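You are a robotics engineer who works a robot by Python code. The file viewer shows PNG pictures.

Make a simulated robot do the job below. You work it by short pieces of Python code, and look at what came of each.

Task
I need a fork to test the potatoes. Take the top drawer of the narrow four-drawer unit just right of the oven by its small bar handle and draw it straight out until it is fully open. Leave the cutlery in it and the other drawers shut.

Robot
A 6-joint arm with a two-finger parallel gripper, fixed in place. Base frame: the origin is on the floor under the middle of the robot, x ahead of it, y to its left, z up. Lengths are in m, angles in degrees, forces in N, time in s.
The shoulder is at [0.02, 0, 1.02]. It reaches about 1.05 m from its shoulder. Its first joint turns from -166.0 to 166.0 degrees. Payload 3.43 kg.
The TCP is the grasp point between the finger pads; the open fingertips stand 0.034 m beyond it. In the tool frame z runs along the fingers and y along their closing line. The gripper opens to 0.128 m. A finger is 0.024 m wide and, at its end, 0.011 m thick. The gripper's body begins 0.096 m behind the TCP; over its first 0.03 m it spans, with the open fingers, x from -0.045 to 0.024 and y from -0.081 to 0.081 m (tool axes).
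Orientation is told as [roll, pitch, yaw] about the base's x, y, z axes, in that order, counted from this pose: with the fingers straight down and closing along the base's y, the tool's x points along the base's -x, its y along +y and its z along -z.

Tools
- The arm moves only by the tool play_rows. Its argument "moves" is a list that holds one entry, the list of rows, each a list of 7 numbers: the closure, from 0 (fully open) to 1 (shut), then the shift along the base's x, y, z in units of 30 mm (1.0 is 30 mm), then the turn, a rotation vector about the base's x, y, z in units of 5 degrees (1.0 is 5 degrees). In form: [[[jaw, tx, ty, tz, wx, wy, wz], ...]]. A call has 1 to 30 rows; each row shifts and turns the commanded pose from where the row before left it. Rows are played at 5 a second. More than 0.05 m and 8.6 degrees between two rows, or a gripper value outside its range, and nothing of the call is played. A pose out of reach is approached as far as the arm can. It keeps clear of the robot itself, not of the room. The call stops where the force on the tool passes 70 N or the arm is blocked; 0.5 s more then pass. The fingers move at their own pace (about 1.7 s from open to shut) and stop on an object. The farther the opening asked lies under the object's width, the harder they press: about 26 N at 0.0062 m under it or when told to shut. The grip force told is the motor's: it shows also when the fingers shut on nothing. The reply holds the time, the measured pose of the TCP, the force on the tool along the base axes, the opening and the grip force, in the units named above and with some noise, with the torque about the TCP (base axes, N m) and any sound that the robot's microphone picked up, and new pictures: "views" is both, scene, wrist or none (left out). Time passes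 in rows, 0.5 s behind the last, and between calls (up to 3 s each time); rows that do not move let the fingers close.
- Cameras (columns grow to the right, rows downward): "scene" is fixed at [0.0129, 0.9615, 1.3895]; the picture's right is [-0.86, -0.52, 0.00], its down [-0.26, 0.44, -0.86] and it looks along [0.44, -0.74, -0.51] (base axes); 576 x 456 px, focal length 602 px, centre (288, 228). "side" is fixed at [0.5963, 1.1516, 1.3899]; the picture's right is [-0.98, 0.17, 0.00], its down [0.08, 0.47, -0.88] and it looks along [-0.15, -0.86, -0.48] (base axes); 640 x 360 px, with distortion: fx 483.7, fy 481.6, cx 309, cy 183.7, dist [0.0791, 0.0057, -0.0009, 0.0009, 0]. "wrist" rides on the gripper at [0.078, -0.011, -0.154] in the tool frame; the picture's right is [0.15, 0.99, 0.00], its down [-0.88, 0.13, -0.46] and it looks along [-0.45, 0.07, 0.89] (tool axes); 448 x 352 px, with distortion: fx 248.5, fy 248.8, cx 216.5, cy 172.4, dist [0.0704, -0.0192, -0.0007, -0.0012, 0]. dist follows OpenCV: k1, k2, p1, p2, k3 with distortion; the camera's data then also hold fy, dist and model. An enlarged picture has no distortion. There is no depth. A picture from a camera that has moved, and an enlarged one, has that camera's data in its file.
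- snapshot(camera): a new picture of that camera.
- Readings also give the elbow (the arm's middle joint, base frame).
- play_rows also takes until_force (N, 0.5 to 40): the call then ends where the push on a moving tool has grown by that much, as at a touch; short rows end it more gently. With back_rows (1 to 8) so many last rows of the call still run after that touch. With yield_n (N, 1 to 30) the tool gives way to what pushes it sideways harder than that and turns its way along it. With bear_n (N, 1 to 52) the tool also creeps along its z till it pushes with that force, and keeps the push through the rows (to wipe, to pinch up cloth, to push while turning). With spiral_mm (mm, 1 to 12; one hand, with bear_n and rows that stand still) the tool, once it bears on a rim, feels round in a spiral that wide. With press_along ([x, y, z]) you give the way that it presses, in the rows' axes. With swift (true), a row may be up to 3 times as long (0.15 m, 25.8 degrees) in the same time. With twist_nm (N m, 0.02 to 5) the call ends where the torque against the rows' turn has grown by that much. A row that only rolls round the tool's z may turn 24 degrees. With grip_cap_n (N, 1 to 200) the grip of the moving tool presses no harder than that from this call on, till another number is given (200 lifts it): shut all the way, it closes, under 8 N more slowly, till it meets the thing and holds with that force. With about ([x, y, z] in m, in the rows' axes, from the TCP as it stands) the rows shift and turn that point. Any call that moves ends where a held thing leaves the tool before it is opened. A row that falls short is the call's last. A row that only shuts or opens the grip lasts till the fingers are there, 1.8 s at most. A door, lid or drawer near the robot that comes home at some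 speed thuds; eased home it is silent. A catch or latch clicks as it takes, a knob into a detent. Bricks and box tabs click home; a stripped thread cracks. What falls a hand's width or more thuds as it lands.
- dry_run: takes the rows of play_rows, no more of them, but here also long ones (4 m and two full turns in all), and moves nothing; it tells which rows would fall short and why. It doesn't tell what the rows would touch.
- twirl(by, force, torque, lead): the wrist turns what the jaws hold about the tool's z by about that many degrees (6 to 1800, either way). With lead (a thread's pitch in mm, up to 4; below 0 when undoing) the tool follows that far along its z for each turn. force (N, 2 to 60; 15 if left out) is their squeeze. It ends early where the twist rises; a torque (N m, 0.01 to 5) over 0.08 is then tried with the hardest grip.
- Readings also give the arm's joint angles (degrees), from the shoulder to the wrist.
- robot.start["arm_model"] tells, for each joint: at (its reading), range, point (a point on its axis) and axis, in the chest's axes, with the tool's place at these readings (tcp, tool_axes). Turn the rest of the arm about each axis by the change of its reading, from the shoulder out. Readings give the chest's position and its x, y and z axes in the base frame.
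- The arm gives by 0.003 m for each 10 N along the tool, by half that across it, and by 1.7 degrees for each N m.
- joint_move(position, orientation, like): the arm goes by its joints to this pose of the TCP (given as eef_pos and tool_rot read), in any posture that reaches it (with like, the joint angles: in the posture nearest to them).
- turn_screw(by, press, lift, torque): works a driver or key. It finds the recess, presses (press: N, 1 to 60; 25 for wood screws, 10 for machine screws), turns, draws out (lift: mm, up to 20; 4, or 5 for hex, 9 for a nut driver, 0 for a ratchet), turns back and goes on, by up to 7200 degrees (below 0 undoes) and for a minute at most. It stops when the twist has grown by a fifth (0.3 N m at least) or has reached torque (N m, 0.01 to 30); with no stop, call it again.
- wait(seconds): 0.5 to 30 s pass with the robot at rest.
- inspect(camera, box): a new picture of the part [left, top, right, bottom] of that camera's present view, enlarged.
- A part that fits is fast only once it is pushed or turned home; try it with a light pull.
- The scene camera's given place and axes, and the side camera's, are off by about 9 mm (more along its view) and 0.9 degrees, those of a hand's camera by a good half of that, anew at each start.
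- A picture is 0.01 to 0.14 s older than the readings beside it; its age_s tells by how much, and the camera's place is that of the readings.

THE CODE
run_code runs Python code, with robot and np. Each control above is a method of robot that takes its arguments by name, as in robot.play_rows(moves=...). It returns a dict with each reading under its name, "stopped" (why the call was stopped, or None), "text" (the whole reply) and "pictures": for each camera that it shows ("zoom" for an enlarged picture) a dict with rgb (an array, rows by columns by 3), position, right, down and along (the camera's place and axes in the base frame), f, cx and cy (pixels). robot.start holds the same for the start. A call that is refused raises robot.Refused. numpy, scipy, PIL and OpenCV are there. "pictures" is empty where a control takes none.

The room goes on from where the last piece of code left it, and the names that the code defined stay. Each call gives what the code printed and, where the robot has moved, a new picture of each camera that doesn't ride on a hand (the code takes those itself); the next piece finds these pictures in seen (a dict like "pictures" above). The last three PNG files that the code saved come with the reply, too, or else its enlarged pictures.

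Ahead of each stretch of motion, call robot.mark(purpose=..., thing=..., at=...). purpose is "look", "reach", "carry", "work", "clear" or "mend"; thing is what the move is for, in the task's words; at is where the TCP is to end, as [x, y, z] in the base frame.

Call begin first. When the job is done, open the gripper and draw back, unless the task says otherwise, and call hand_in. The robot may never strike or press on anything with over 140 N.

Request:
begin()

```text
The code runs in /workdir/runs/start0.
t: 0.0
eef_pos: [0.269, 0.3715, 1.0079]
tool_rot: [0.0, 0.0, 0.1]
ft_force: [0.0, 0.4, -0.3]
torque: [-0.03, 0.03, 0.01]
width: 0.1279
gripper_force: 0.0
joint angles: [-56.2, 4.8, 0.0, 113.2, 0.0, 62.0, 56.2]
elbow: [0.0605, 0.0612, 1.4124]
chest position: [-0.0005, 0.001, 1.0185]
chest axes: [[1.0, -0.0002, -0.0002], [0.0002, 1.0, 0.0], [0.0002, 0.0, 1.0]]
at 0 s; pictures: scene, side
```

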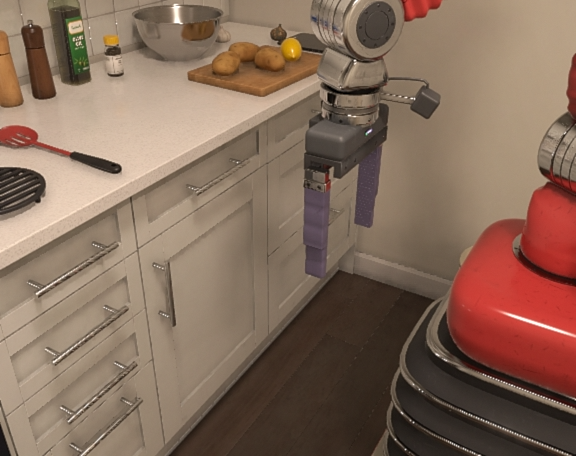

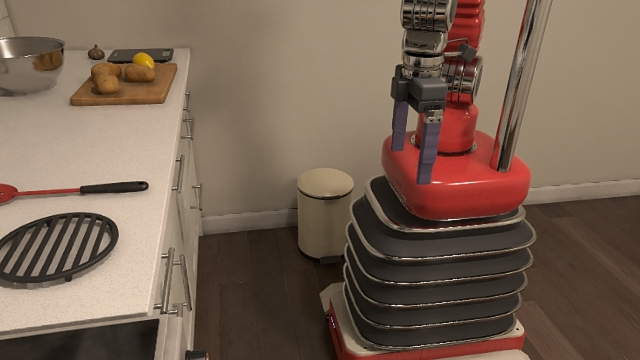

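```python
from PIL import Image
print(robot.start.keys())
print(robot.start['arm_model'])
for k,v in robot.start['pictures'].items():
    print(k,{a:b for a,b in v.items() if a!='rgb'})
w=robot.snapshot(camera='wrist')
print({a:b for a,b in w['pictures']['wrist'].items() if a!='rgb'})
Image.fromarray(w['pictures']['wrist']['rgb']).save('w0.png')
z1=robot.inspect(camera='scene',box=[0,200,170,335])
z2=robot.inspect(camera='side',box=[110,225,270,360])
for n,z in (('z1',z1),('z2',z2)):
    print({a:b for a,b in z['pictures']['zoom'].items() if a!='rgb'}, z['pictures']['zoom']['rgb'].shape)
    Image.fromarray(z['pictures']['zoom']['rgb']).save(n+'.png')
```

```text
dict_keys(['stopped', 'text', 't', 'eef_pos', 'tool_rot', 'ft_force', 'torque', 'width', 'gripper_force', 'joint angles', 'elbow', 'chest position', 'chest axes', 'pictures', 'arm_model'])
{'at': [-56.21, 4.8, 0.0, 113.2, 0.0, 62.0, 56.22], 'range': [[-164.0, 164.0], [-84.0, 118.0], [0.0, 0.0], [2.0, 147.0], [-164.0, 164.0], [-115.0, 115.0], [-172.0, 172.0]], 'point': [[0.0199, 0.0, -0.1735], [0.0198, 0.0, 0.0015], [0.0254, 0.0083, 0.1206], [0.0605, 0.0608, 0.3951], [0.1341, 0.1707, 0.3702], [0.2682, 0.3711, 0.242], [0.2682, 0.3711, 0.172]], 'axis': [[0.0002, 0.0, -1.0], [-0.8311, 0.5561, -0.0001], [0.0, 0.0, 0.0], [-0.8311, 0.5561, -0.0001], [0.4911, 0.7338, -0.4694], [-0.8311, 0.5561, -0.0001], [0.0002, 0.0, -1.0]], 'slides': [False, False, False, False, False, False, False], 'tcp': [0.2682, 0.3711, -0.009], 'tool_axes': [[-1.0, 0.0002, -0.0002], [0.0002, 1.0, 0.0], [0.0002, 0.0, -1.0]]}
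scene {'position': array([0.0129, 0.9615, 1.3895]), 'right': array([-0.8562, -0.5166,  0.    ]), 'down': array([-0.2643,  0.4381, -0.8592]), 'along': array([ 0.4439, -0.7357, -0.5116]), 'f': 601.5, 'cx': 288.0, 'cy': 228.0, 'age_s': 0.131}
wrist {'position': array([0.1926, 0.3596, 1.1607]), 'right': array([-1.456e-01,  9.894e-01, -3.000e-04]), 'down': array([0.8799, 0.1297, 0.4571]), 'along': array([ 0.4522,  0.0663, -0.8895]), 'f': 248.5, 'cx': 216.5, 'cy': 172.4, 'fy': 248.8, 'dist': array([ 0.0704, -0.0192, -0.0007, -0.0012,  0.    ]), 'model': 'radial', 'age_s': 0.109}
side {'position': array([0.5963, 1.1516, 1.3899]), 'right': array([-0.9848,  0.1738,  0.    ]), 'down': array([ 0.0837,  0.474 , -0.8765]), 'along': array([-0.1524, -0.8632, -0.4813]), 'f': 483.7, 'cx': 309.0, 'cy': 183.7, 'fy': 481.6, 'dist': array([ 0.0791,  0.0057, -0.0009,  0.0009,  0.    ]), 'model': 'radial', 'age_s': 0.118}
{'position': array([0.1926, 0.3596, 1.1607]), 'right': array([-1.456e-01,  9.894e-01, -3.000e-04]), 'down': array([0.8799, 0.1297, 0.4571]), 'along': array([ 0.4522,  0.0663, -0.8895]), 'f': 248.5, 'cx': 216.5, 'cy': 172.4, 'fy': 248.8, 'dist': array([ 0.0704, -0.0192, -0.0007, -0.0012,  0.    ]), 'model': 'radial', 'age_s': 0.109}
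{'position': array([0.0129, 0.9615, 1.3895]), 'right': array([-0.8562, -0.5166,  0.    ]), 'down': array([-0.2643,  0.4381, -0.8592]), 'along': array([ 0.4439, -0.7357, -0.5116]), 'f': 2031.8, 'cx': 972.8, 'cy': 94.6, 'age_s': 0.131} (456, 576, 3)
{'position': array([0.5963, 1.1516, 1.3899]), 'right': array([-0.9848,  0.1738,  0.    ]), 'down': array([ 0.0837,  0.474 , -0.8765]), 'along': array([-0.1524, -0.8632, -0.4813]), 'f': 1290.9, 'cx': 633.8, 'cy': -109.6, 'age_s': 0.118} (358, 640, 3)
at 0 s; pictures: w0.png, z1.png, z2.png
```

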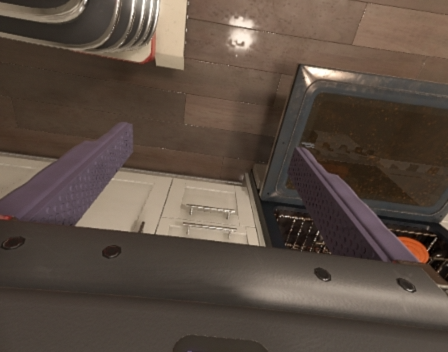

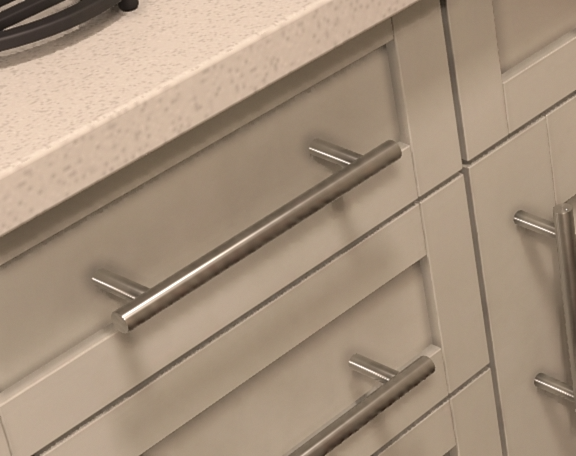

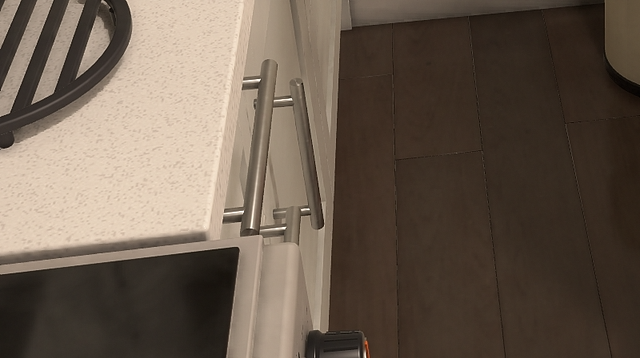

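```python
import cv2
def ray(c,u,v):
    if 'dist' in c:
        K=np.array([[c['f'],0,c['cx']],[0,c['fy'],c['cy']],[0,0,1]])
        x,y=cv2.undistortPoints(np.array([[[u,v]]],float),K,np.array(c['dist']))[0,0]
    else:
        x=(u-c['cx'])/c['f']; y=(v-c['cy'])/c['f']
    d=np.array(c['along'])+x*np.array(c['right'])+y*np.array(c['down'])
    return np.array(c['position']),d/np.linalg.norm(d)
def tri(*rs):
    A=np.zeros((3,3));b=np.zeros(3)
    for p,d in rs:
        M=np.eye(3)-np.outer(d,d);A+=M;b+=M@p
    X=np.linalg.solve(A,b)
    return X.round(4),[round(float(np.linalg.norm(np.cross(X-p,d))),4) for p,d in rs]
def onp(r,ax,val):
    p,d=r;return (p+d*(val-p[ax])/d[ax]).round(4)
def proj(c,X):
    q=np.array(X)-c['position'];q=np.array([q@c['right'],q@c['down'],q@c['along']])
    K=np.array([[c['f'],0,c['cx']],[0,c.get('fy',c['f']),c['cy']],[0,0,1]])
    return cv2.projectPoints(q[None],np.zeros(3),np.zeros(3),K,np.array(c.get('dist',np.zeros(5))))[0].ravel().round(1)
Z1=z1['pictures']['zoom'];Z2=z2['pictures']['zoom'];W0=w['pictures']['wrist']
print('near',tri(ray(Z1,121,322),ray(Z2,250,232)))
print('far',tri(ray(Z1,394,149),ray(Z2,270,64)))
print('post near',tri(ray(Z1,150,301),ray(Z2,252,214)))
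print('post far',tri(ray(Z1,369,166),ray(Z2,267,82)))
print('door handle top',tri(ray(Z1,564,209),ray(Z2,296,82)))
S=robot.start['pictures']['scene'];D=robot.start['pictures']['side']
for y in (-.0695,.0695):
    X=np.array([0.269,0.3715+y,1.0079-.034]);print(proj(S,X),proj(D,X),proj(W0,X))
z3=robot.inspect(camera='scene',box=[260,150,420,290])
z4=robot.inspect(camera='side',box=[340,90,500,200])
z5=robot.inspect(camera='wrist',box=[140,130,320,270])
for n,z in (('z3',z3),('z4',z4),('z5',z5)):
    Image.fromarray(z['pictures']['zoom']['rgb']).save(n+'.png')
    for y in (-.0695,.0695):
        X=np.array([0.269,0.3715+y,1.0079-.034]);print(n,proj(z['pictures']['zoom'],X))
```

```text
near (array([0.7245, 0.5295, 0.8292]), [0.0011, 0.0011])
far (array([0.7237, 0.3594, 0.8309]), [0.0004, 0.0004])
post near (array([0.7247, 0.5132, 0.8298]), [0.0017, 0.0017])
post far (array([0.7252, 0.3761, 0.8284]), [0.0012, 0.0012])
door handle top (array([0.7238, 0.2437, 0.7276]), [0.0001, 0.0001])
[378.  228.3] [395.2 151.5] [129.7 139.7]
[330.1 280. ] [420.9 183.9] [300.8 163.1]
z3 [411.8 255.2]
z3 [255.7 423.6]
z4 [242.5 200.3]
z4 [325.5 305.8]
z5 [-25.3  26.4]
z5 [400.9  84.7]
at 0 s; pictures: z3.png, z4.png, z5.png
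```

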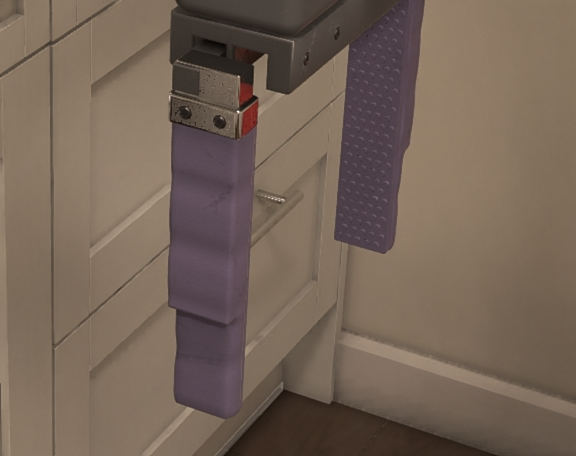

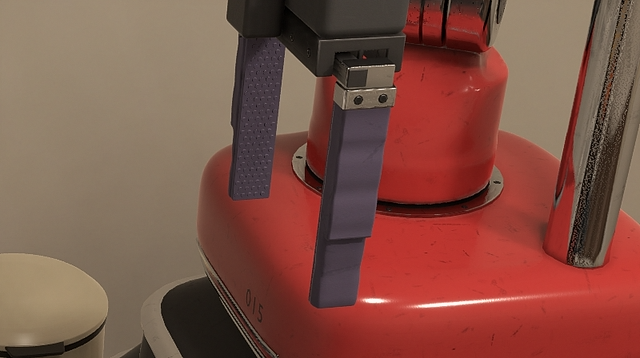

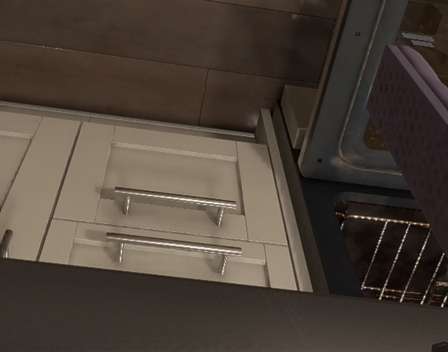

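```python
z6=robot.inspect(camera='scene',box=[10,296,212,456])
z7=robot.inspect(camera='wrist',box=[170,190,250,252])
z8=robot.inspect(camera='side',box=[110,140,270,230])
for n,z in (('z6',z6),('z7',z7),('z8',z8)):
    Image.fromarray(z['pictures']['zoom']['rgb']).save(n+'.png')
```

```text
at 0 s; pictures: z6.png, z7.png, z8.png
```

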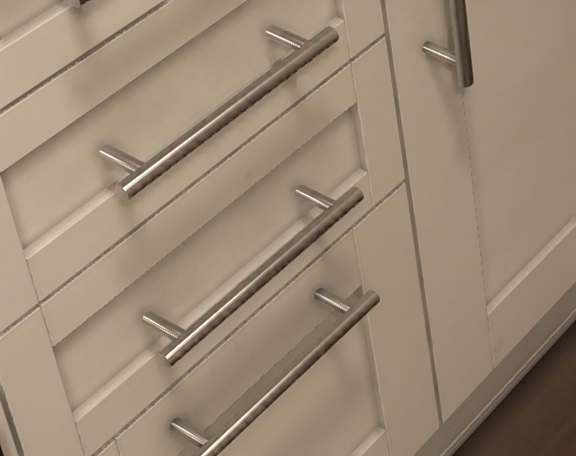

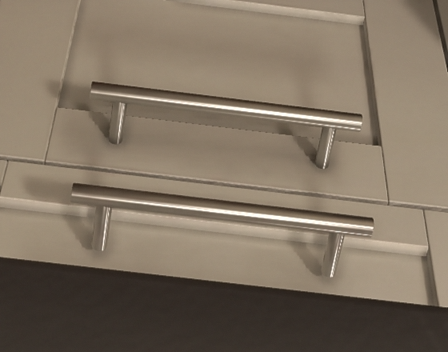

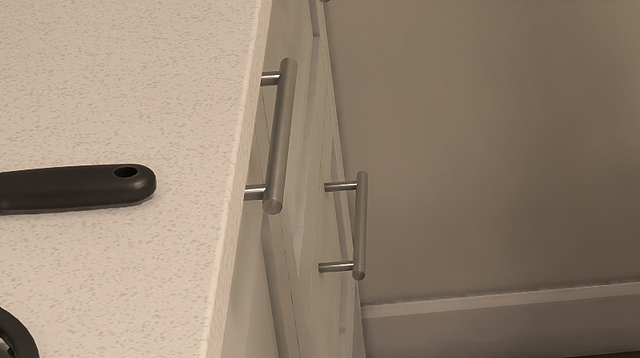

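```python
z9=robot.inspect(camera='wrist',box=[85,105,165,167])
z10=robot.inspect(camera='wrist',box=[270,130,350,192])
z11=robot.inspect(camera='scene',box=[120,110,290,245])
for n,z in (('z9',z9),('z10',z10),('z11',z11)):
    Image.fromarray(z['pictures']['zoom']['rgb']).save(n+'.png')
for z,y in ((z9,-.064),(z10,.064)):
    for x in (-.012,.012):
        print(proj(z['pictures']['zoom'],[0.269+x,0.3715+y,1.0079-.034]))
```

```text
[287.7 118.9]
[287.4 281.3]
[162.6 106.8]
[115.3 255.5]
at 0 s; pictures: z9.png, z10.png, z11.png
```

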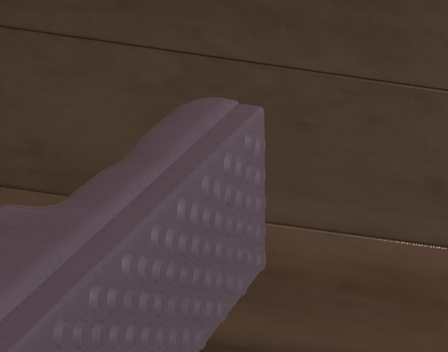

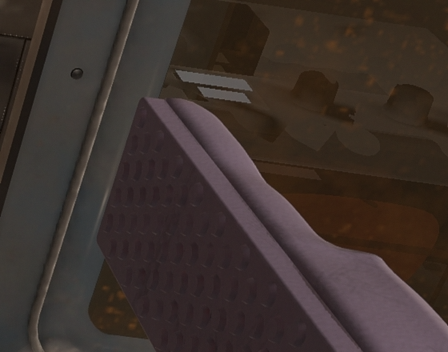

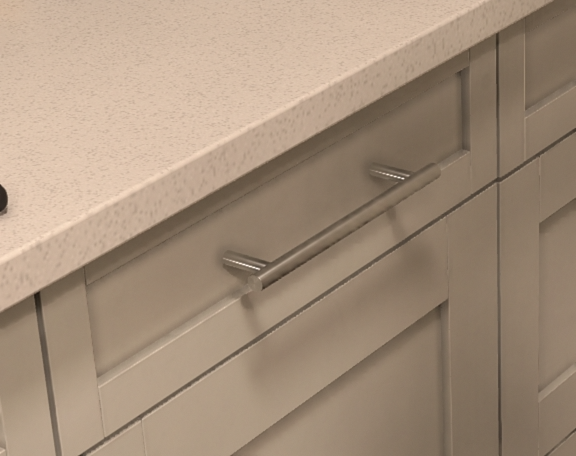

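```python
from scipy.optimize import least_squares
from scipy.spatial.transform import Rotation as Ro
P=lambda z:z['pictures']['zoom']
def adj(c,e):
    R=Ro.from_rotvec(e[3:6]).as_matrix();c2=dict(c)
    c2['position']=c['position']+e[:3]
    for k in('right','down','along'):c2[k]=R@c[k]
    return c2
def pj(c,X):
    q=np.array(X)-c['position'];q=np.array([q@c['right'],q@c['down'],q@c['along']])
    return np.array([c['cx']+c['f']*q[0]/q[2],c['cy']+c['f']*q[1]/q[2]])
T0=np.array([0.269,0.3715,1.0079-.034])
def obs(p):
    x,y,z,yaw,L,z2_,z3_,z4_,y5,y6,z6_=p[18:]
    u=np.array([-np.sin(yaw),np.cos(yaw),0]);H=lambda s,zz:np.array([x,y,zz])+s*u
    h=L/2
    return [(0,Z1,H(h,z),(121,322)),(0,Z1,H(-h,z),(394,149)),(1,Z2,H(h,z),(250,233)),(1,Z2,H(-h,z),(270,66)),
    (0,P(z6),H(h,z2_),(123,191)),(0,P(z6),H(-h,z2_),(333,33)),(0,P(z6),H(h,z3_),(169,358)),(0,P(z6),H(-h,z3_),(358,193)),(0,P(z6),H(-h,z4_),(374,296)),
    (2,P(z7),H(-h,z4_),(92,89)),(2,P(z7),H(h,z4_),(362,122)),(2,P(z7),H(-h,z3_),(73,191)),(2,P(z7),H(h,z3_),(373,227)),
    (0,P(z11),H(y5+h,z),(254,284)),(0,P(z11),H(y5-h,z),(435,170)),(1,P(z8),H(y5+h,z),(272,206)),(1,P(z8),H(y5-h,z),(289,64)),
    (0,Z1,H(y6,z6_+h),(564,209)),(1,Z2,H(y6,z6_+h),(296,82)),(0,P(z6),H(y6,z6_-h),(466,82)),(1,Z2,H(y6,z6_-h),(318,225)),
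    (2,P(z9),T0+[-.012,-.064,0],(264,107)),(2,P(z9),T0+[.012,-.064,0],(265,268)),(2,P(z10),T0+[-.012,.064,0],(142,97)),(2,P(z10),T0+[.012,.064,0],(96,241)),
    (0,P(z3),T0+[.012,-.064,0],(334,239)),(0,P(z3),T0+[-.012,-.064,0],(387,253)),(1,P(z4),T0+[.012,-.064,0],(229,199)),(1,P(z4),T0+[-.012,-.064,0],(269,198)),
    (0,P(z3),T0+[0,.073,0],(202,410)),(1,P(z4),T0+[0,.073,0],(334,306))]
def res(p):
    r=[(pj(adj(c,p[6*i:6*i+6]),X)-uv)/2 for i,c,X,uv in obs(p)]
    sg=np.array(([.007]*3+[np.radians(.7)]*3)*2+[.004]*3+[np.radians(.4)]*3)
    return np.concatenate(r+[p[:18]/sg])
p0=np.r_[np.zeros(18),.725,.44,.83,0,.17,.69,.55,.4,-.35,-.2,.64]
s=least_squares(res,p0,x_scale=.01)
cov=np.linalg.inv(s.jac.T@s.jac)
np.set_printoptions(suppress=True,linewidth=150)
print(s.x[18:].round(4),np.sqrt(np.diag(cov))[18:].round(4));print(s.x[:18].reshape(3,6).round(4));print(s.fun.round(1))
E=s.x[:18].reshape(3,6);hx,hy,hz=s.x[18:21]
A1=adj(Z1,E[0]);A2=adj(Z2,E[1])
print('post feet',onp(ray(A1,97,277),2,hz),onp(ray(A1,313,147),2,hz))
for xx in (.735,.745,.755):
    print(xx,'counter top edge',onp(ray(A1,200,72),0,xx),onp(ray(A2,228,120),0,xx),'under',onp(ray(A1,200,123),0,xx),'drawer corner',onp(ray(A1,464,166),0,xx))
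# arm model
M=robot.start['arm_model'];q0=np.array(M['at']);CH=np.array(robot.start['chest position'])
def fk(q):
    R=np.eye(3);t=np.zeros(3);pts=[]
    for i in range(7):
        a=np.array(M['axis'][i]);p=np.array(M['point'][i]);pts.append(R@p+t+CH)
        Ri=Ro.from_rotvec(a*np.radians(q[i]-q0[i])).as_matrix()
        t=t+R@(p-Ri@p);R=R@Ri
    return R@np.array(M['tcp'])+t+CH,R@np.array(M['tool_axes']).T,pts
def ik(X,R,q):
    f=lambda q:(lambda o:np.r_[o[0]-X,.3*Ro.from_matrix(o[1]@R.T).as_rotvec(),q[2]])(fk(q))
    s=least_squares(f,q);return s.x,s.cost
R0=np.diag([-1.,1,-1])
for tilt in (0,15):
  for sg in (1,-1):
    zt=np.array([np.cos(np.radians(tilt)),0,-np.sin(np.radians(tilt))]);xt=np.array([0,sg,0.]);Rg=np.c_[xt,np.cross(zt,xt),zt]
    rv=Ro.from_matrix(Rg@R0.T).as_rotvec();q=q0.copy();Xs=np.array(robot.start['eef_pos']);Xe=np.array([.6,hy,hz])
    print('tilt',tilt,'sg',sg,np.degrees(rv).round(1))
    for i,a in enumerate(np.linspace(0,1,21)):
        q,c=ik(Xs+a*(Xe-Xs),Ro.from_rotvec(a*rv).as_matrix()@R0,q)
        if i%4==0:print(round(a,2),q.round(0),round(c,6))
    for x in (.71,.6,.5,.4,.3,.2):
        q,c=ik(np.array([x,hy,hz]),Rg,q);print(' x',x,q.round(0),round(c,6),fk(q)[2][3].round(2))
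```

```text
[ 0.73    0.4213  0.7989 -0.006   0.1783  0.6519  0.5042  0.3982 -0.4089 -0.2101  0.6021] [0.003  0.0027 0.003  0.004  0.0012 0.0039 0.0048 0.0057 0.0028 0.0019 0.0044]
[[-0.01   -0.0019  0.0069  0.0051  0.0187 -0.0039]
 [ 0.0077 -0.0089  0.0111  0.0227  0.0119 -0.0002]
 [ 0.0019  0.0028  0.0007  0.0019  0.0033  0.0004]]
[-0.8 -0.   0.3 -0.8 -0.3  1.2 -0.1 -0.9 -0.1  0.3  0.5 -0.3 -1.3  0.4  0.9 -0.5  1.2 -0.6  0.8 -0.2 -1.1  0.   1.   0.1 -0.8 -0.1  3.6 -2.3 -4.7
  2.6  0.9 -2.4  0.2  3.  -0.2 -2.3 -0.3 -1.8  1.2  3.4 -0.4  1.8  0.2 -0.6  0.   0.7 -0.  -1.4 -0.2  1.5  0.2 -0.6  0.   0.4  1.1 -0.2 -0.5 -0.9
 -0.1  0.6 -1.   0.2 -1.4 -0.3  1.   0.4  1.5 -0.3  1.1 -1.3  1.6  1.9  1.  -0.   0.5  0.7  0.2  0.3  0.5  0.1]
post feet [0.7684 0.4924 0.7989] [0.7665 0.3547 0.7989]
0.735 counter top edge [0.735  0.4356 0.8968] [0.735  0.4895 0.8763] under [0.735  0.4416 0.8714] drawer corner [0.735  0.2801 0.7558]
0.745 counter top edge [0.745  0.4285 0.89  ] [0.745  0.4397 0.8362] under [0.745  0.4345 0.8642] drawer corner [0.745  0.2708 0.7471]
0.755 counter top edge [0.755  0.4213 0.8832] [0.755  0.3898 0.7961] under [0.755  0.4274 0.8571] drawer corner [0.755  0.2616 0.7383]
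tilt 0 sg 1 [ 69.3 -69.3 -69.3]
0.0 [-56.   5.  -0. 113.   0.  62.  56.] 0.0
0.2 [-53.   4.  -0. 123.  -9.  34.  73.] 0.0
0.4 [-52.  10.   0. 130. -79.  13. 155.] 0.0
0.6 [ -52.   25.   -0.  130. -137.   37.  228.] 0.0
0.8 [ -52.   44.    0.  120. -136.   63.  246.] 0.0
1.0 [ -52.   63.    0.   99. -127.   79.  256.] 0.0
 x 0.71 [ -44.   68.   -0.   84. -133.   70.  250.] 0.0 [0.3  0.27 1.13]
 x 0.6 [ -52.   63.    0.   99. -127.   79.  256.] 0.0 [0.25 0.29 1.17]
 x 0.5 [ -61.   60.   -0.  109. -118.   85.  260.] 0.0 [0.19 0.32 1.19]
 x 0.4 [ -73.   58.   -0.  116. -107.   88.  265.] 0.0 [0.13 0.35 1.19]
 x 0.3 [-86.  58.   0. 119. -94.  90. 267.] 0.0 [0.04 0.36 1.2 ]
 x 0.2 [-100.   58.   -0.  118.  -81.   91.  266.] 0.0 [-0.04  0.36  1.2 ]
tilt 0 sg -1 [-69.3 -69.3  69.3]
0.0 [-56.   5.  -0. 113.   0.  62.  56.] 0.0
0.2 [-60.  15.  -0. 109. -22.  61.  58.] 0.0
0.4 [-62.  26.   0. 107. -46.  60.  62.] 0.0
0.6 [-62.  37.  -0. 106. -73.  61.  69.] 0.0
0.8 [ -59.   49.   -0.  105. -100.   68.   76.] 0.0
1.0 [ -52.   63.   -0.   99. -127.   79.   76.] 0.0
 x 0.71 [ -44.   68.    0.   84. -133.   70.   70.] 0.0 [0.3  0.27 1.13]
 x 0.6 [ -52.   63.    0.   99. -127.   79.   76.] 0.0 [0.25 0.29 1.17]
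 x 0.5 [ -61.   60.    0.  109. -118.   85.   80.] 0.0 [0.19 0.32 1.19]
 x 0.4 [ -73.   58.   -0.  116. -107.   88.   85.] 0.0 [0.13 0.35 1.19]
 x 0.3 [-86.  58.   0. 119. -94.  90.  87.] 0.0 [0.04 0.36 1.2 ]
 x 0.2 [-100.   58.   -0.  118.  -81.   91.   86.] 0.0 [-0.04  0.36  1.2 ]
tilt 15 sg 1 [ 58.1 -58.1 -75.7]
0.0 [-56.   5.  -0. 113.   0.  62.  56.] 0.0
0.2 [-52.   6.  -0. 121.  -7.  38.  72.] 0.0
0.4 [-51.  11.  -0. 126. -43.  17. 121.] 0.0
0.6 [ -51.   22.    0.  126. -119.   25.  211.] 0.0
0.8 [ -51.   38.    0.  119. -128.   46.  238.] 0.0
1.0 [ -51.   54.    0.  103. -121.   62.  250.] 0.0
 x 0.71 [ -43.   60.    0.   87. -125.   53.  243.] 0.0 [0.29 0.25 1.18]
 x 0.6 [ -51.   54.    0.  103. -121.   62.  250.] 0.0 [0.24 0.27 1.22]
 x 0.5 [ -60.   51.    0.  113. -115.   68.  255.] 0.0 [0.18 0.29 1.24]
 x 0.4 [ -72.   49.   -0.  120. -105.   72.  259.] 0.0 [0.12 0.31 1.25]
 x 0.3 [-85.  48.   0. 123. -93.  74. 261.] 0.0 [0.05 0.32 1.26]
 x 0.2 [-98.  48.   0. 123. -79.  76. 261.] 0.0 [-0.03  0.32  1.25]
tilt 15 sg -1 [-58.1 -58.1  75.7]
0.0 [-56.   5.  -0. 113.   0.  62.  56.] 0.0
0.2 [-58.  15.   0. 109. -19.  60.  53.] 0.0
0.4 [-60.  24.  -0. 107. -40.  56.  54.] 0.0
0.6 [-60.  33.  -0. 107. -65.  54.  59.] 0.0
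0.8 [-57.  43.   0. 106. -93.  55.  66.] 0.0
1.0 [ -51.   54.    0.  103. -121.   62.   70.] 0.0
 x 0.71 [ -43.   60.   -0.   87. -125.   53.   63.] 0.0 [0.29 0.25 1.18]
 x 0.6 [ -51.   54.    0.  103. -121.   62.   70.] 0.0 [0.24 0.27 1.22]
 x 0.5 [ -60.   51.   -0.  113. -115.   68.   75.] 0.0 [0.18 0.29 1.24]
 x 0.4 [ -72.   49.    0.  120. -105.   72.   79.] 0.0 [0.12 0.31 1.25]
 x 0.3 [-85.  48.  -0. 123. -93.  74.  81.] 0.0 [0.05 0.32 1.26]
 x 0.2 [-98.  48.  -0. 123. -79.  76.  81.] 0.0 [-0.03  0.32  1.25]
at 0 s; pictures: none, as the robot has not moved
```

```python
def prof(n,r=3):
    v=np.minimum(1,np.minimum(np.arange(1,n+1),np.arange(n,0,-1))/(r+1));return v/v.sum()
def rows(d,rv,j0,j1,n,r=3):
    f=prof(n,r);c=np.cumsum(f)
    return [[float(np.clip(j0+(j1-j0)*c[i],0,1)),*map(float,np.array(d)*f[i]/.03),*map(float,np.array(rv)*f[i]/5)] for i in range(n)]
zt=np.array([1.,0,0]);xt=np.array([0,-1.,0]);Rg=np.c_[xt,np.cross(zt,xt),zt]
rv=np.degrees(Ro.from_matrix(Rg@R0.T).as_rotvec())
pre=np.array([.65,.421,.80])
mv=rows(pre-np.array(robot.start['eef_pos']),rv,0,.62,20)
d=robot.dry_run(moves=[mv]);print(d['text'])
```

```text
every row is in reach
at 0 s; pictures: scene, side
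```

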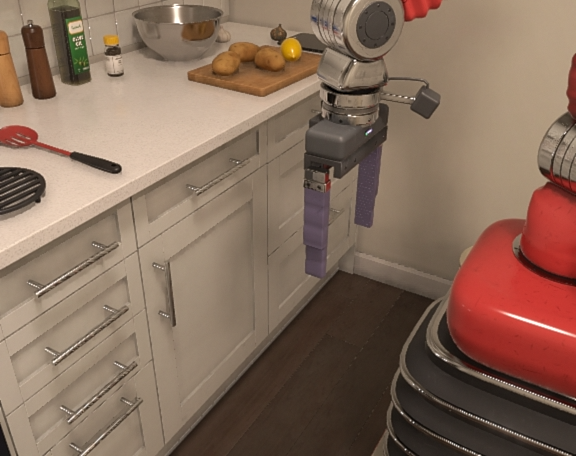

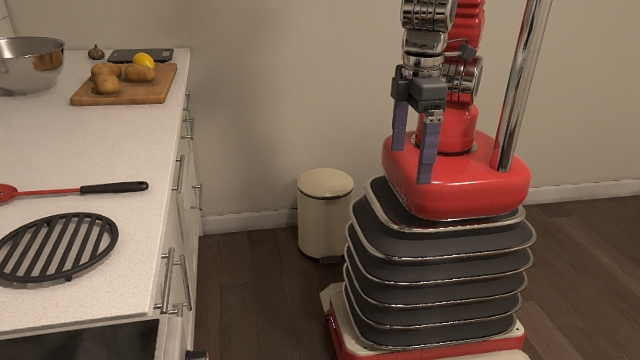

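```python
robot.mark(purpose='reach',thing='bar handle of the top drawer',at=pre.tolist())
r=robot.play_rows(moves=[mv],views='wrist');print(r['text'])
W1=r['pictures']['wrist'];Image.fromarray(W1['rgb']).resize((896,704),Image.LANCZOS).save('w1.png')
a=robot.inspect(camera='scene',box=[10,210,200,360]);b=robot.inspect(camera='side',box=[130,235,290,325])
Image.fromarray(P(a)['rgb']).save('a.png');Image.fromarray(P(b)['rgb']).save('b.png')
```

```text
t: 5.2
eef_pos: [0.6486, 0.4214, 0.8023]
tool_rot: [-90.2, 0.0, 89.9]
ft_force: [1.4, 0.0, -0.6]
torque: [0.0, -0.02, 0.0]
width: 0.049
gripper_force: 0.0
joint angles: [-48.1, 64.0, 0.0, 93.6, -129.7, 75.5, 72.9]
elbow: [0.2707, 0.2807, 1.1581]
joints allow a turn about the tool's z of: [100.0, -240.0]
chest position: [-0.0003, 0.0011, 1.0185]
chest axes: [[1.0, -0.0002, -0.0004], [0.0002, 1.0, -0.0001], [0.0004, 0.0001, 1.0]]
at 5 s; pictures: scene, side, w1.png, a.png, b.png
```

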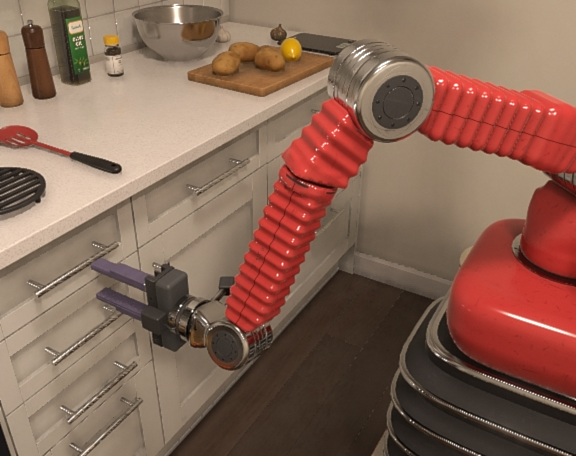

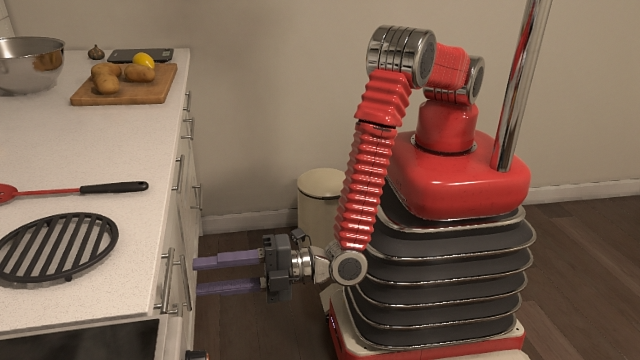

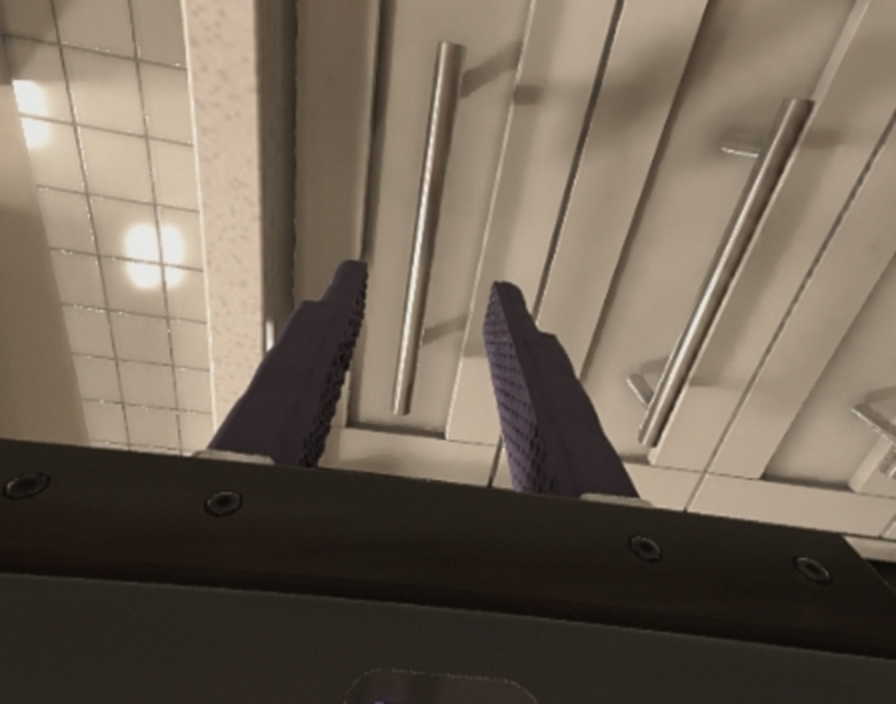

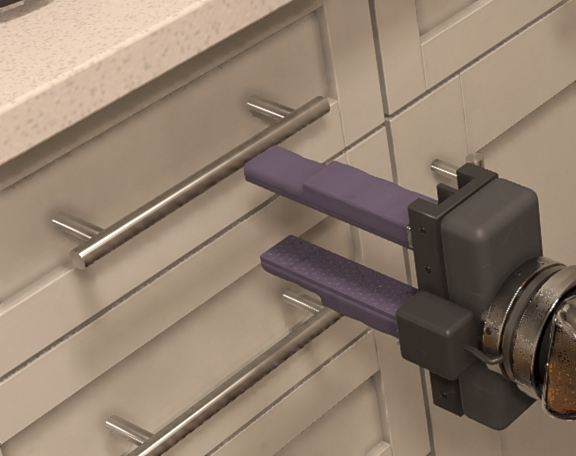

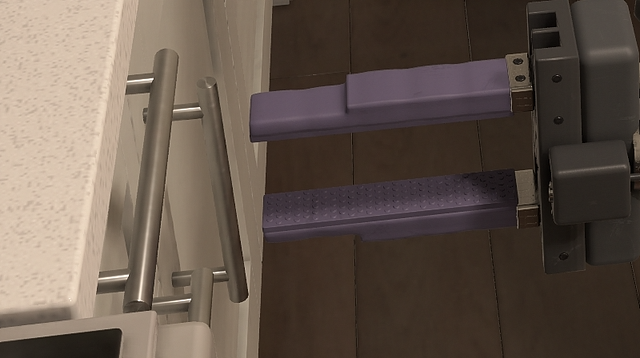

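```python
T1=np.array(r['eef_pos'])+[.034,0,0]
obs0=obs
def obs(p):
    o=obs0(p);o=[e for i,e in enumerate(o) if i not in (8,9,10)]
    x,y,z,yaw,L,z2_=p[18:24];u=np.array([-np.sin(yaw),np.cos(yaw),0]);H=lambda s,zz:np.array([x,y,zz])+s*u;h=L/2
    return o+[(0,P(a),T1+[0,.012,-.0245],(261,255)),(0,P(a),T1+[0,-.012,-.0245],(293,235)),(1,P(b),T1+[0,-.012,-.0245],(264,195)),(1,P(b),T1+[0,.012,-.0245],(262,227)),(1,P(b),T1+[0,.012,.0245],(251,142))]
s=least_squares(res,s.x,x_scale=.01);print(s.x[18:].round(4));print(s.fun.round(1))
E=s.x[:18].reshape(3,6);hx,hy,hz,hyaw=s.x[18:22]
Rr=Rg@R0.T;Ew=np.r_[Rr@E[2,:3],Rr@E[2,3:]];Wa=adj(W1,Ew)
print('wrist ends',onp(ray(Wa,225.5,22),0,hx),onp(ray(Wa,200.5,206.5),0,hx))
A1=adj(Z1,E[0]);A2=adj(Z2,E[1])
print(tri(ray(Wa,225.5,22),ray(A1,121,322),ray(A2,250,233)),tri(ray(Wa,200.5,206.5),ray(A1,394,149),ray(A2,270,66)))
print('post feet',onp(ray(A1,97,277),2,hz),onp(ray(A1,313,147),2,hz))
print('tips',proj(Wa,T1+[0,.012,.0245])*2,proj(Wa,T1+[0,.012,-.0245])*2)
```

```text
[ 0.7292  0.4218  0.8071 -0.0123  0.1767  0.6617  0.516  -4.6157 -0.4072 -0.2076  0.6135]
[-1.3 -0.2 -0.4 -0.5 -0.5  1.1 -0.3 -0.8  0.3  0.   0.7 -0.2 -0.2  0.2  1.9 -0.5  0.8 -0.1 -0.8  0.3  3.8 -2.3 -4.7  2.9  0.7 -2.6  0.   3.2 -0.7
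 -2.6 -0.2 -1.9  1.8  3.5  0.5  2.   0.1 -0.5  0.2  0.6  0.1 -1.3 -0.3  1.2 -0.  -0.3 -0.1  0.4  0.7  0.2 -0.8 -0.7  0.5  1.  -0.3  0.4 -0.3  0.1
 -0.3 -1.2 -0.3 -1.5  0.3 -0.4 -0.1  1.2 -1.7 -0.1  0.5  0.4  0.6 -0.7  1.2 -1.9  1.3  1.6  0.3 -0.6 -0.   0.6 -0.   0.5 -1.   0.1]
wrist ends [0.7292 0.33   0.8045] [0.7292 0.5082 0.8034]
(array([0.7688, 0.4091, 0.7639]), [0.0905, 0.0659, 0.0436]) (array([0.6776, 0.4154, 0.8407]), [0.0577, 0.0348, 0.0443])
post feet [0.7679 0.4916 0.8071] [0.7654 0.3545 0.8071]
tips [359.4 323.4] [477.  339.2]
at 5 s; pictures: none, as the robot has not moved
```

```python
def obs(p):
    o=obs0(p);o=[e for i,e in enumerate(o) if i not in range(13,21)]
    return o+[(0,P(a),T1+[0,.012,-.0245],(261,255)),(0,P(a),T1+[0,-.012,-.0245],(293,235)),(1,P(b),T1+[0,-.012,-.0245],(264,195)),(1,P(b),T1+[0,.012,-.0245],(262,227)),(1,P(b),T1+[0,.012,.0245],(251,142))]
def res2(p):
    x,y,z,yaw,L,z2_=p[18:24];u=np.array([-np.sin(yaw),np.cos(yaw),0]);H=lambda s,zz:np.array([x,y,zz])+s*u;h=L/2
    Wa=adj(W1,np.r_[Rr@p[12:15],Rr@p[15:18]])
    e=[]
    for X,uv in ((H(-h,z),(225.5,22)),(H(h,z),(200.5,206)),(H(-h,z2_),(398.5,49.5)),(H(h,z2_),(324,220.5))):
        o,d=ray(Wa,*uv);e.append((pj(Wa,X)-pj(Wa,o+d))/.7)
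    return np.concatenate([res(p)]+e+[p[26:]-p0[26:]])
s=least_squares(res2,p0,x_scale=.01);cov=np.linalg.inv(s.jac.T@s.jac)
print(s.x[18:26].round(4),np.sqrt(np.diag(cov))[18:26].round(4));print(s.fun.round(1))
E=s.x[:18].reshape(3,6);hx,hy,hz,hyaw=s.x[18:22];A1=adj(Z1,E[0])
print('post feet',onp(ray(A1,97,277),2,hz),onp(ray(A1,313,147),2,hz))
```

```text
[0.7307 0.4189 0.8043 0.0039 0.1776 0.6608 0.515  0.4111] [0.0007 0.0004 0.0004 0.0048 0.0006 0.0007 0.0017 0.0023]
[ 0.6  0.2 -0.2  0.3 -0.5  0.4 -0.9  0.3  0.5 -0.2  0.  -0.5 -0.8  0.7  0.6 -0.3  0.9 -0.3  0.4  0.4 -0.4 -0.4  0.4  0.9 -0.4 -0.4  0.1 -0.3  0.4
  0.7 -0.  -1.6 -0.3  1.   0.1  0.  -0.1  0.6  1.1  0.9 -0.4 -0.   0.6 -0.3 -0.6 -0.6 -1.   0.3 -1.  -0.8  0.3 -1.1  0.6 -0.3  0.1  0.8 -1.8  0.5
 -0.3 -0.4  0.5 -0.7  0.1 -0.5 -0.4  0.2  0.   0.1 -0.1  0.8 -0.   0.  -1.1 -0.2 -0.1  0.5 -0.6 -0.8  1.  -0.1 -1.1  0.7  0.   0.   0. ]
post feet [0.7704 0.4894 0.8043] [0.7697 0.3505 0.8043]
at 5 s; pictures: none, as the robot has not moved
```

```python
g=np.array([.719,.419,.804])
robot.mark(purpose='reach',thing='bar handle of the top drawer',at=g.tolist())
dd=g-np.array(r['eef_pos']);dd[2]+=.001
mv=rows(dd,[0,0,0],.62,.62,6,2)+[[1,0,0,0,0,0,0]]
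r=robot.play_rows(moves=[mv],views='wrist');print(r['text'])
Image.fromarray(r['pictures']['wrist']['rgb']).resize((896,704),Image.LANCZOS).save('w1.png')
a2=robot.inspect(camera='scene',box=[10,210,200,360]);b2=robot.inspect(camera='side',box=[130,235,290,325])
Image.fromarray(P(a2)['rgb']).save('a.png');Image.fromarray(P(b2)['rgb']).save('b.png')
```

```text
t: 7.8
eef_pos: [0.7193, 0.417, 0.8048]
tool_rot: [-90.2, 0.0, 89.9]
ft_force: [-1.4, 0.1, 1.8]
torque: [-0.07, -0.01, 0.01]
width: 0.0117
gripper_force: 26.2
joint angles: [-43.0, 67.3, 0.0, 83.6, -133.1, 69.4, 69.2]
elbow: [0.3006, 0.2608, 1.1367]
joints allow a turn about the tool's z of: [100.0, -240.0]
chest position: [-0.0003, 0.0011, 1.0185]
chest axes: [[1.0, -0.0001, -0.0004], [0.0001, 1.0, -0.0001], [0.0004, 0.0001, 1.0]]
at 8 s; pictures: scene, side, w1.png, a.png, b.png
```

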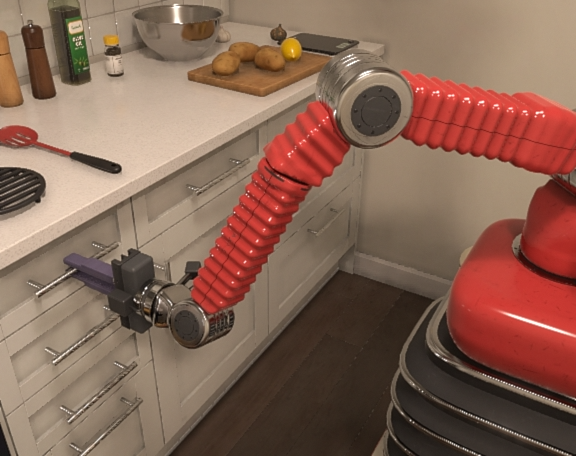

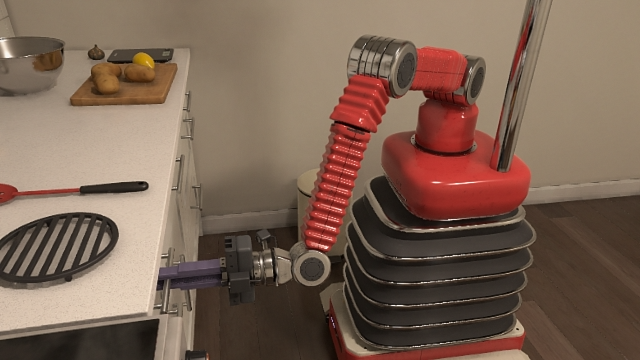

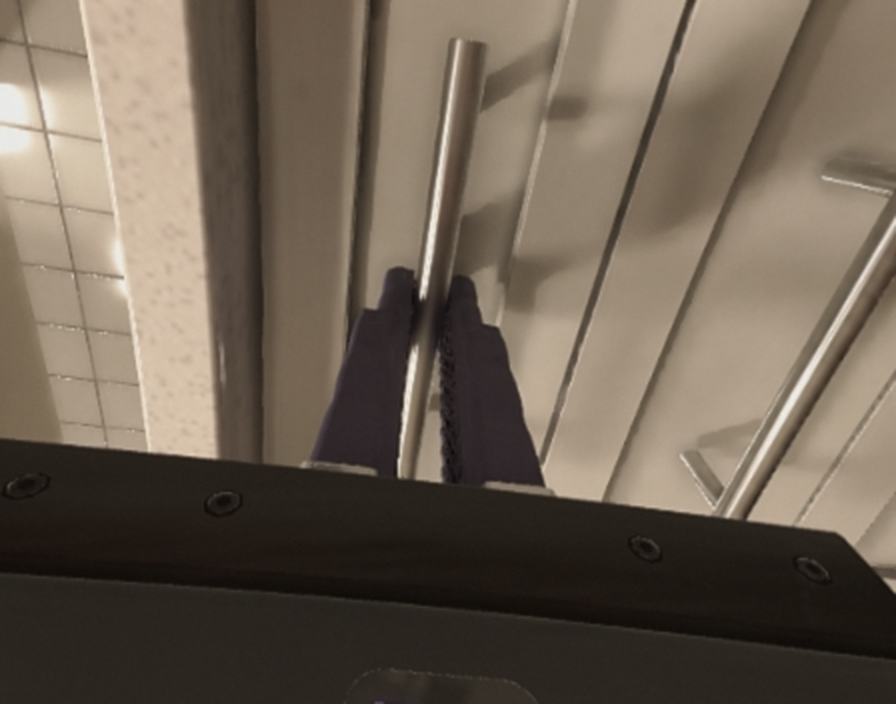

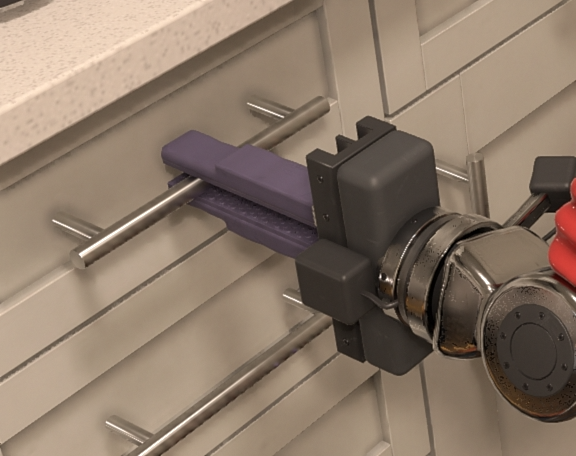

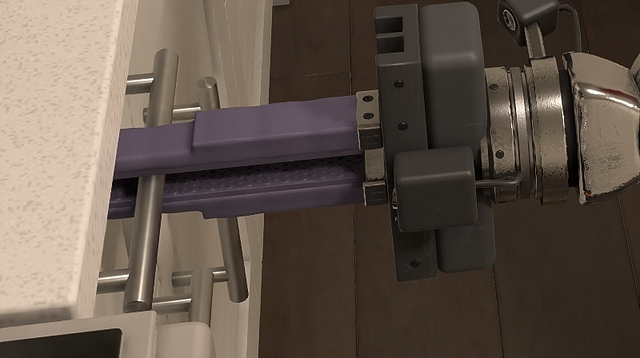

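```python
G=np.array(r['eef_pos'])
robot.mark(purpose='work',thing='top drawer',at=(G+[-.2,0,0]).tolist())
r=robot.play_rows(moves=[rows([-.2,0,0],[0,0,0],1,1,18,3)],yield_n=8,views='wrist');print(r['text'])
Image.fromarray(r['pictures']['wrist']['rgb']).resize((896,704),Image.LANCZOS).save('w1.png')
```

```text
t: 11.9
eef_pos: [0.5214, 0.4174, 0.8045]
tool_rot: [-90.2, 0.0, 89.8]
ft_force: [3.5, -1.4, 2.0]
torque: [-0.03, 0.01, 0.1]
width: 0.0117
gripper_force: 25.9
joint angles: [-59.2, 59.2, 0.0, 108.5, -120.0, 84.0, 79.4]
elbow: [0.2047, 0.3119, 1.1892]
joints allow a turn about the tool's z of: [90.0, -250.0]
chest position: [-0.0004, 0.001, 1.0185]
chest axes: [[1.0, -0.0001, -0.0003], [0.0001, 1.0, 0.0], [0.0003, 0.0, 1.0]]
at 12 s; pictures: scene, side, w1.png
```

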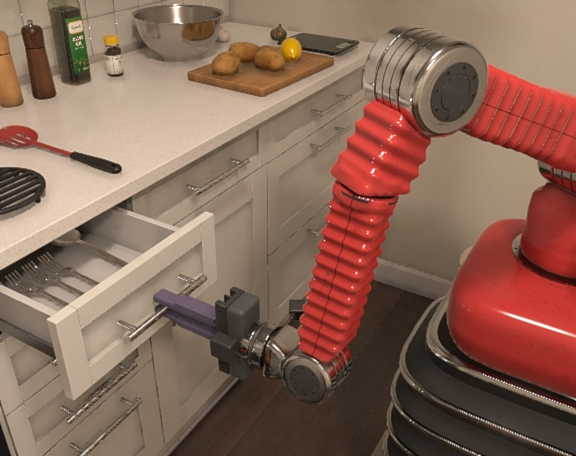

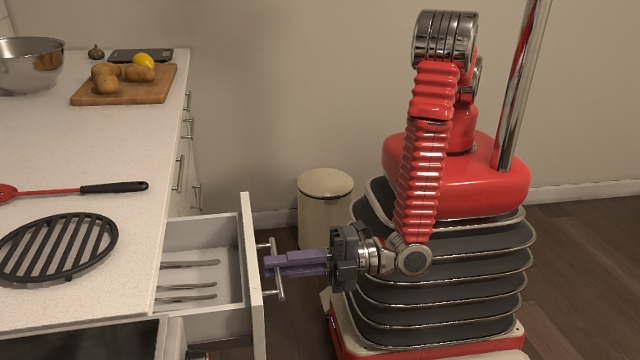

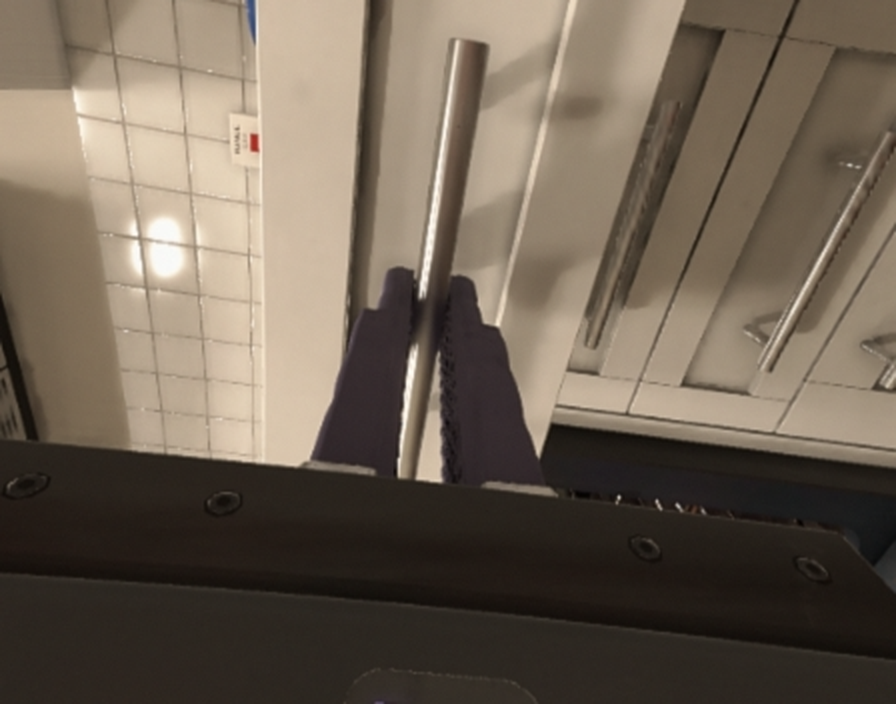

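```python
mv=[[1,-.01/.03,0,0,0,0,0]]*27
print(robot.dry_run(moves=[mv])['text'])
Da=adj(D,E[1])
print('shoulder base',onp(ray(Da,444,146),1,0))
for zz in (.80,.82,.84):print('mast',onp(ray(Da,502,168),2,zz))
q=np.array(r['joint angles'])
for x in (.4,.35,.3,.25,.2):
    q,c=ik(np.array([x,.417,.804]),Rg,q);print(x,q.round(0),fk(q)[2][3].round(3))
```

```text
every row is in reach
shoulder base [0.0159 0.     0.8277]
mast [-0.1029  0.1028  0.8   ]
mast [-0.0791  0.1384  0.82  ]
mast [-0.0553  0.174   0.84  ]
0.4 [ -73.   58.    0.  117. -107.   88.   85.] [0.126 0.342 1.2  ]
0.35 [ -79.   57.   -0.  119. -101.   89.   86.] [0.086 0.351 1.202]
0.3 [-86.  57.   0. 120. -94.  90.  87.] [0.045 0.356 1.203]
0.25 [-93.  57.   0. 120. -87.  90.  87.] [0.002 0.357 1.203]
0.2 [-100.   57.   -0.  119.  -80.   91.   86.] [-0.04   0.352  1.202]
at 12 s; pictures: scene, side
```

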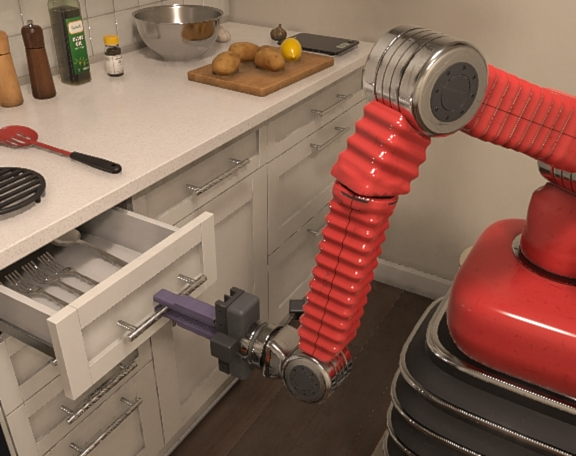

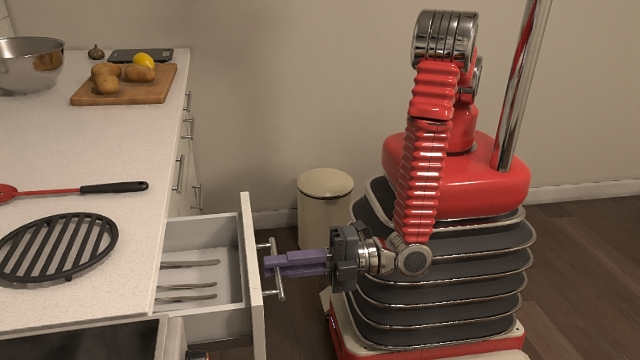

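```python
robot.mark(purpose='work',thing='top drawer',at=[.27,.417,.804])
r=robot.play_rows(moves=[mv[:25]],until_force=10,views='wrist');print(r['text'],r['stopped']);print('travel',G-np.array(r['eef_pos']))
Image.fromarray(r['pictures']['wrist']['rgb']).resize((896,704),Image.LANCZOS).save('w1.png')
```

```text
t: 22.3
eef_pos: [0.2705, 0.4176, 0.8042]
tool_rot: [-90.2, 0.0, 89.8]
ft_force: [3.9, 2.7, 0.2]
torque: [0.08, 0.0, 0.0]
width: 0.0117
gripper_force: 26.1
joint angles: [-90.0, 56.9, 0.0, 119.8, -89.8, 90.2, 86.7]
elbow: [0.0222, 0.3552, 1.2022]
joints allow a turn about the tool's z of: [80.0, -250.0]
chest position: [-0.0006, 0.0011, 1.0185]
chest axes: [[1.0, 0.0, -0.0001], [0.0, 1.0, -0.0001], [0.0001, 0.0001, 1.0]] None
travel [ 0.4488 -0.0006  0.0006]
at 22 s; pictures: scene, side, w1.png
```

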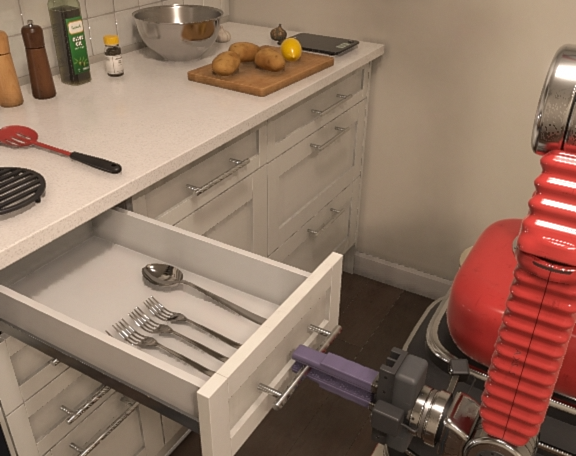

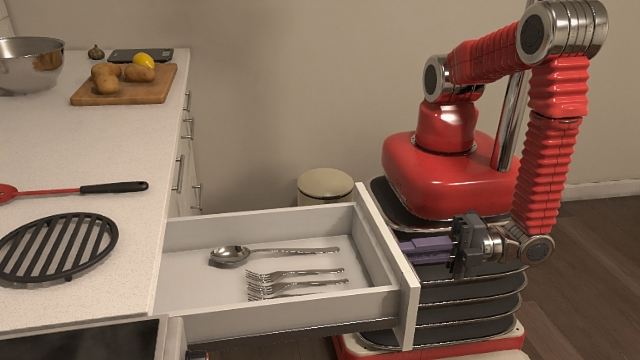

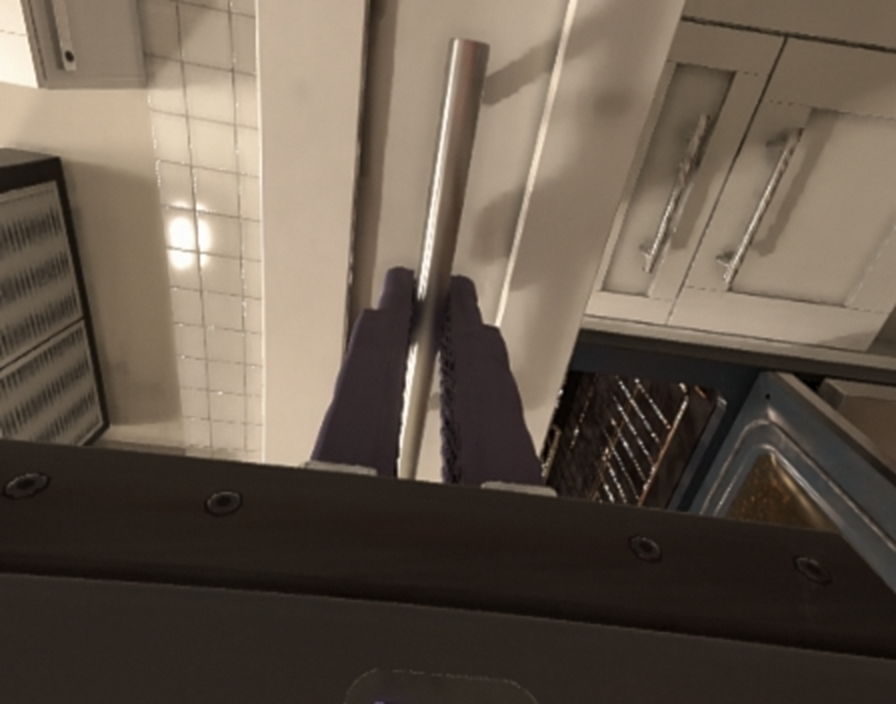

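```python
print(robot.dry_run(moves=[[[1,-.01/.03,0,0,0,0,0]]*18])['text'])
m1=robot.inspect(camera='side',box=[400,0,640,180]);Image.fromarray(P(m1)['rgb']).save('a.png')
m2=robot.inspect(camera='scene',box=[0,180,220,354]);Image.fromarray(P(m2)['rgb']).save('b.png')
Image.fromarray(D['rgb'][0:220,380:600]).resize((880,880),Image.LANCZOS).save('c.png')
```

```text
would fall short: row 4, 5, 6, 7, 8, 9, 10, 11, 12, 13, 14, 15, 16, 17, 18 (row 4: the arm would meet the robot's body; short by 0.01 m and 0.0 degrees; no clear posture reaches the last pose from here)
at 22 s; pictures: scene, side, a.png, b.png, c.png
```

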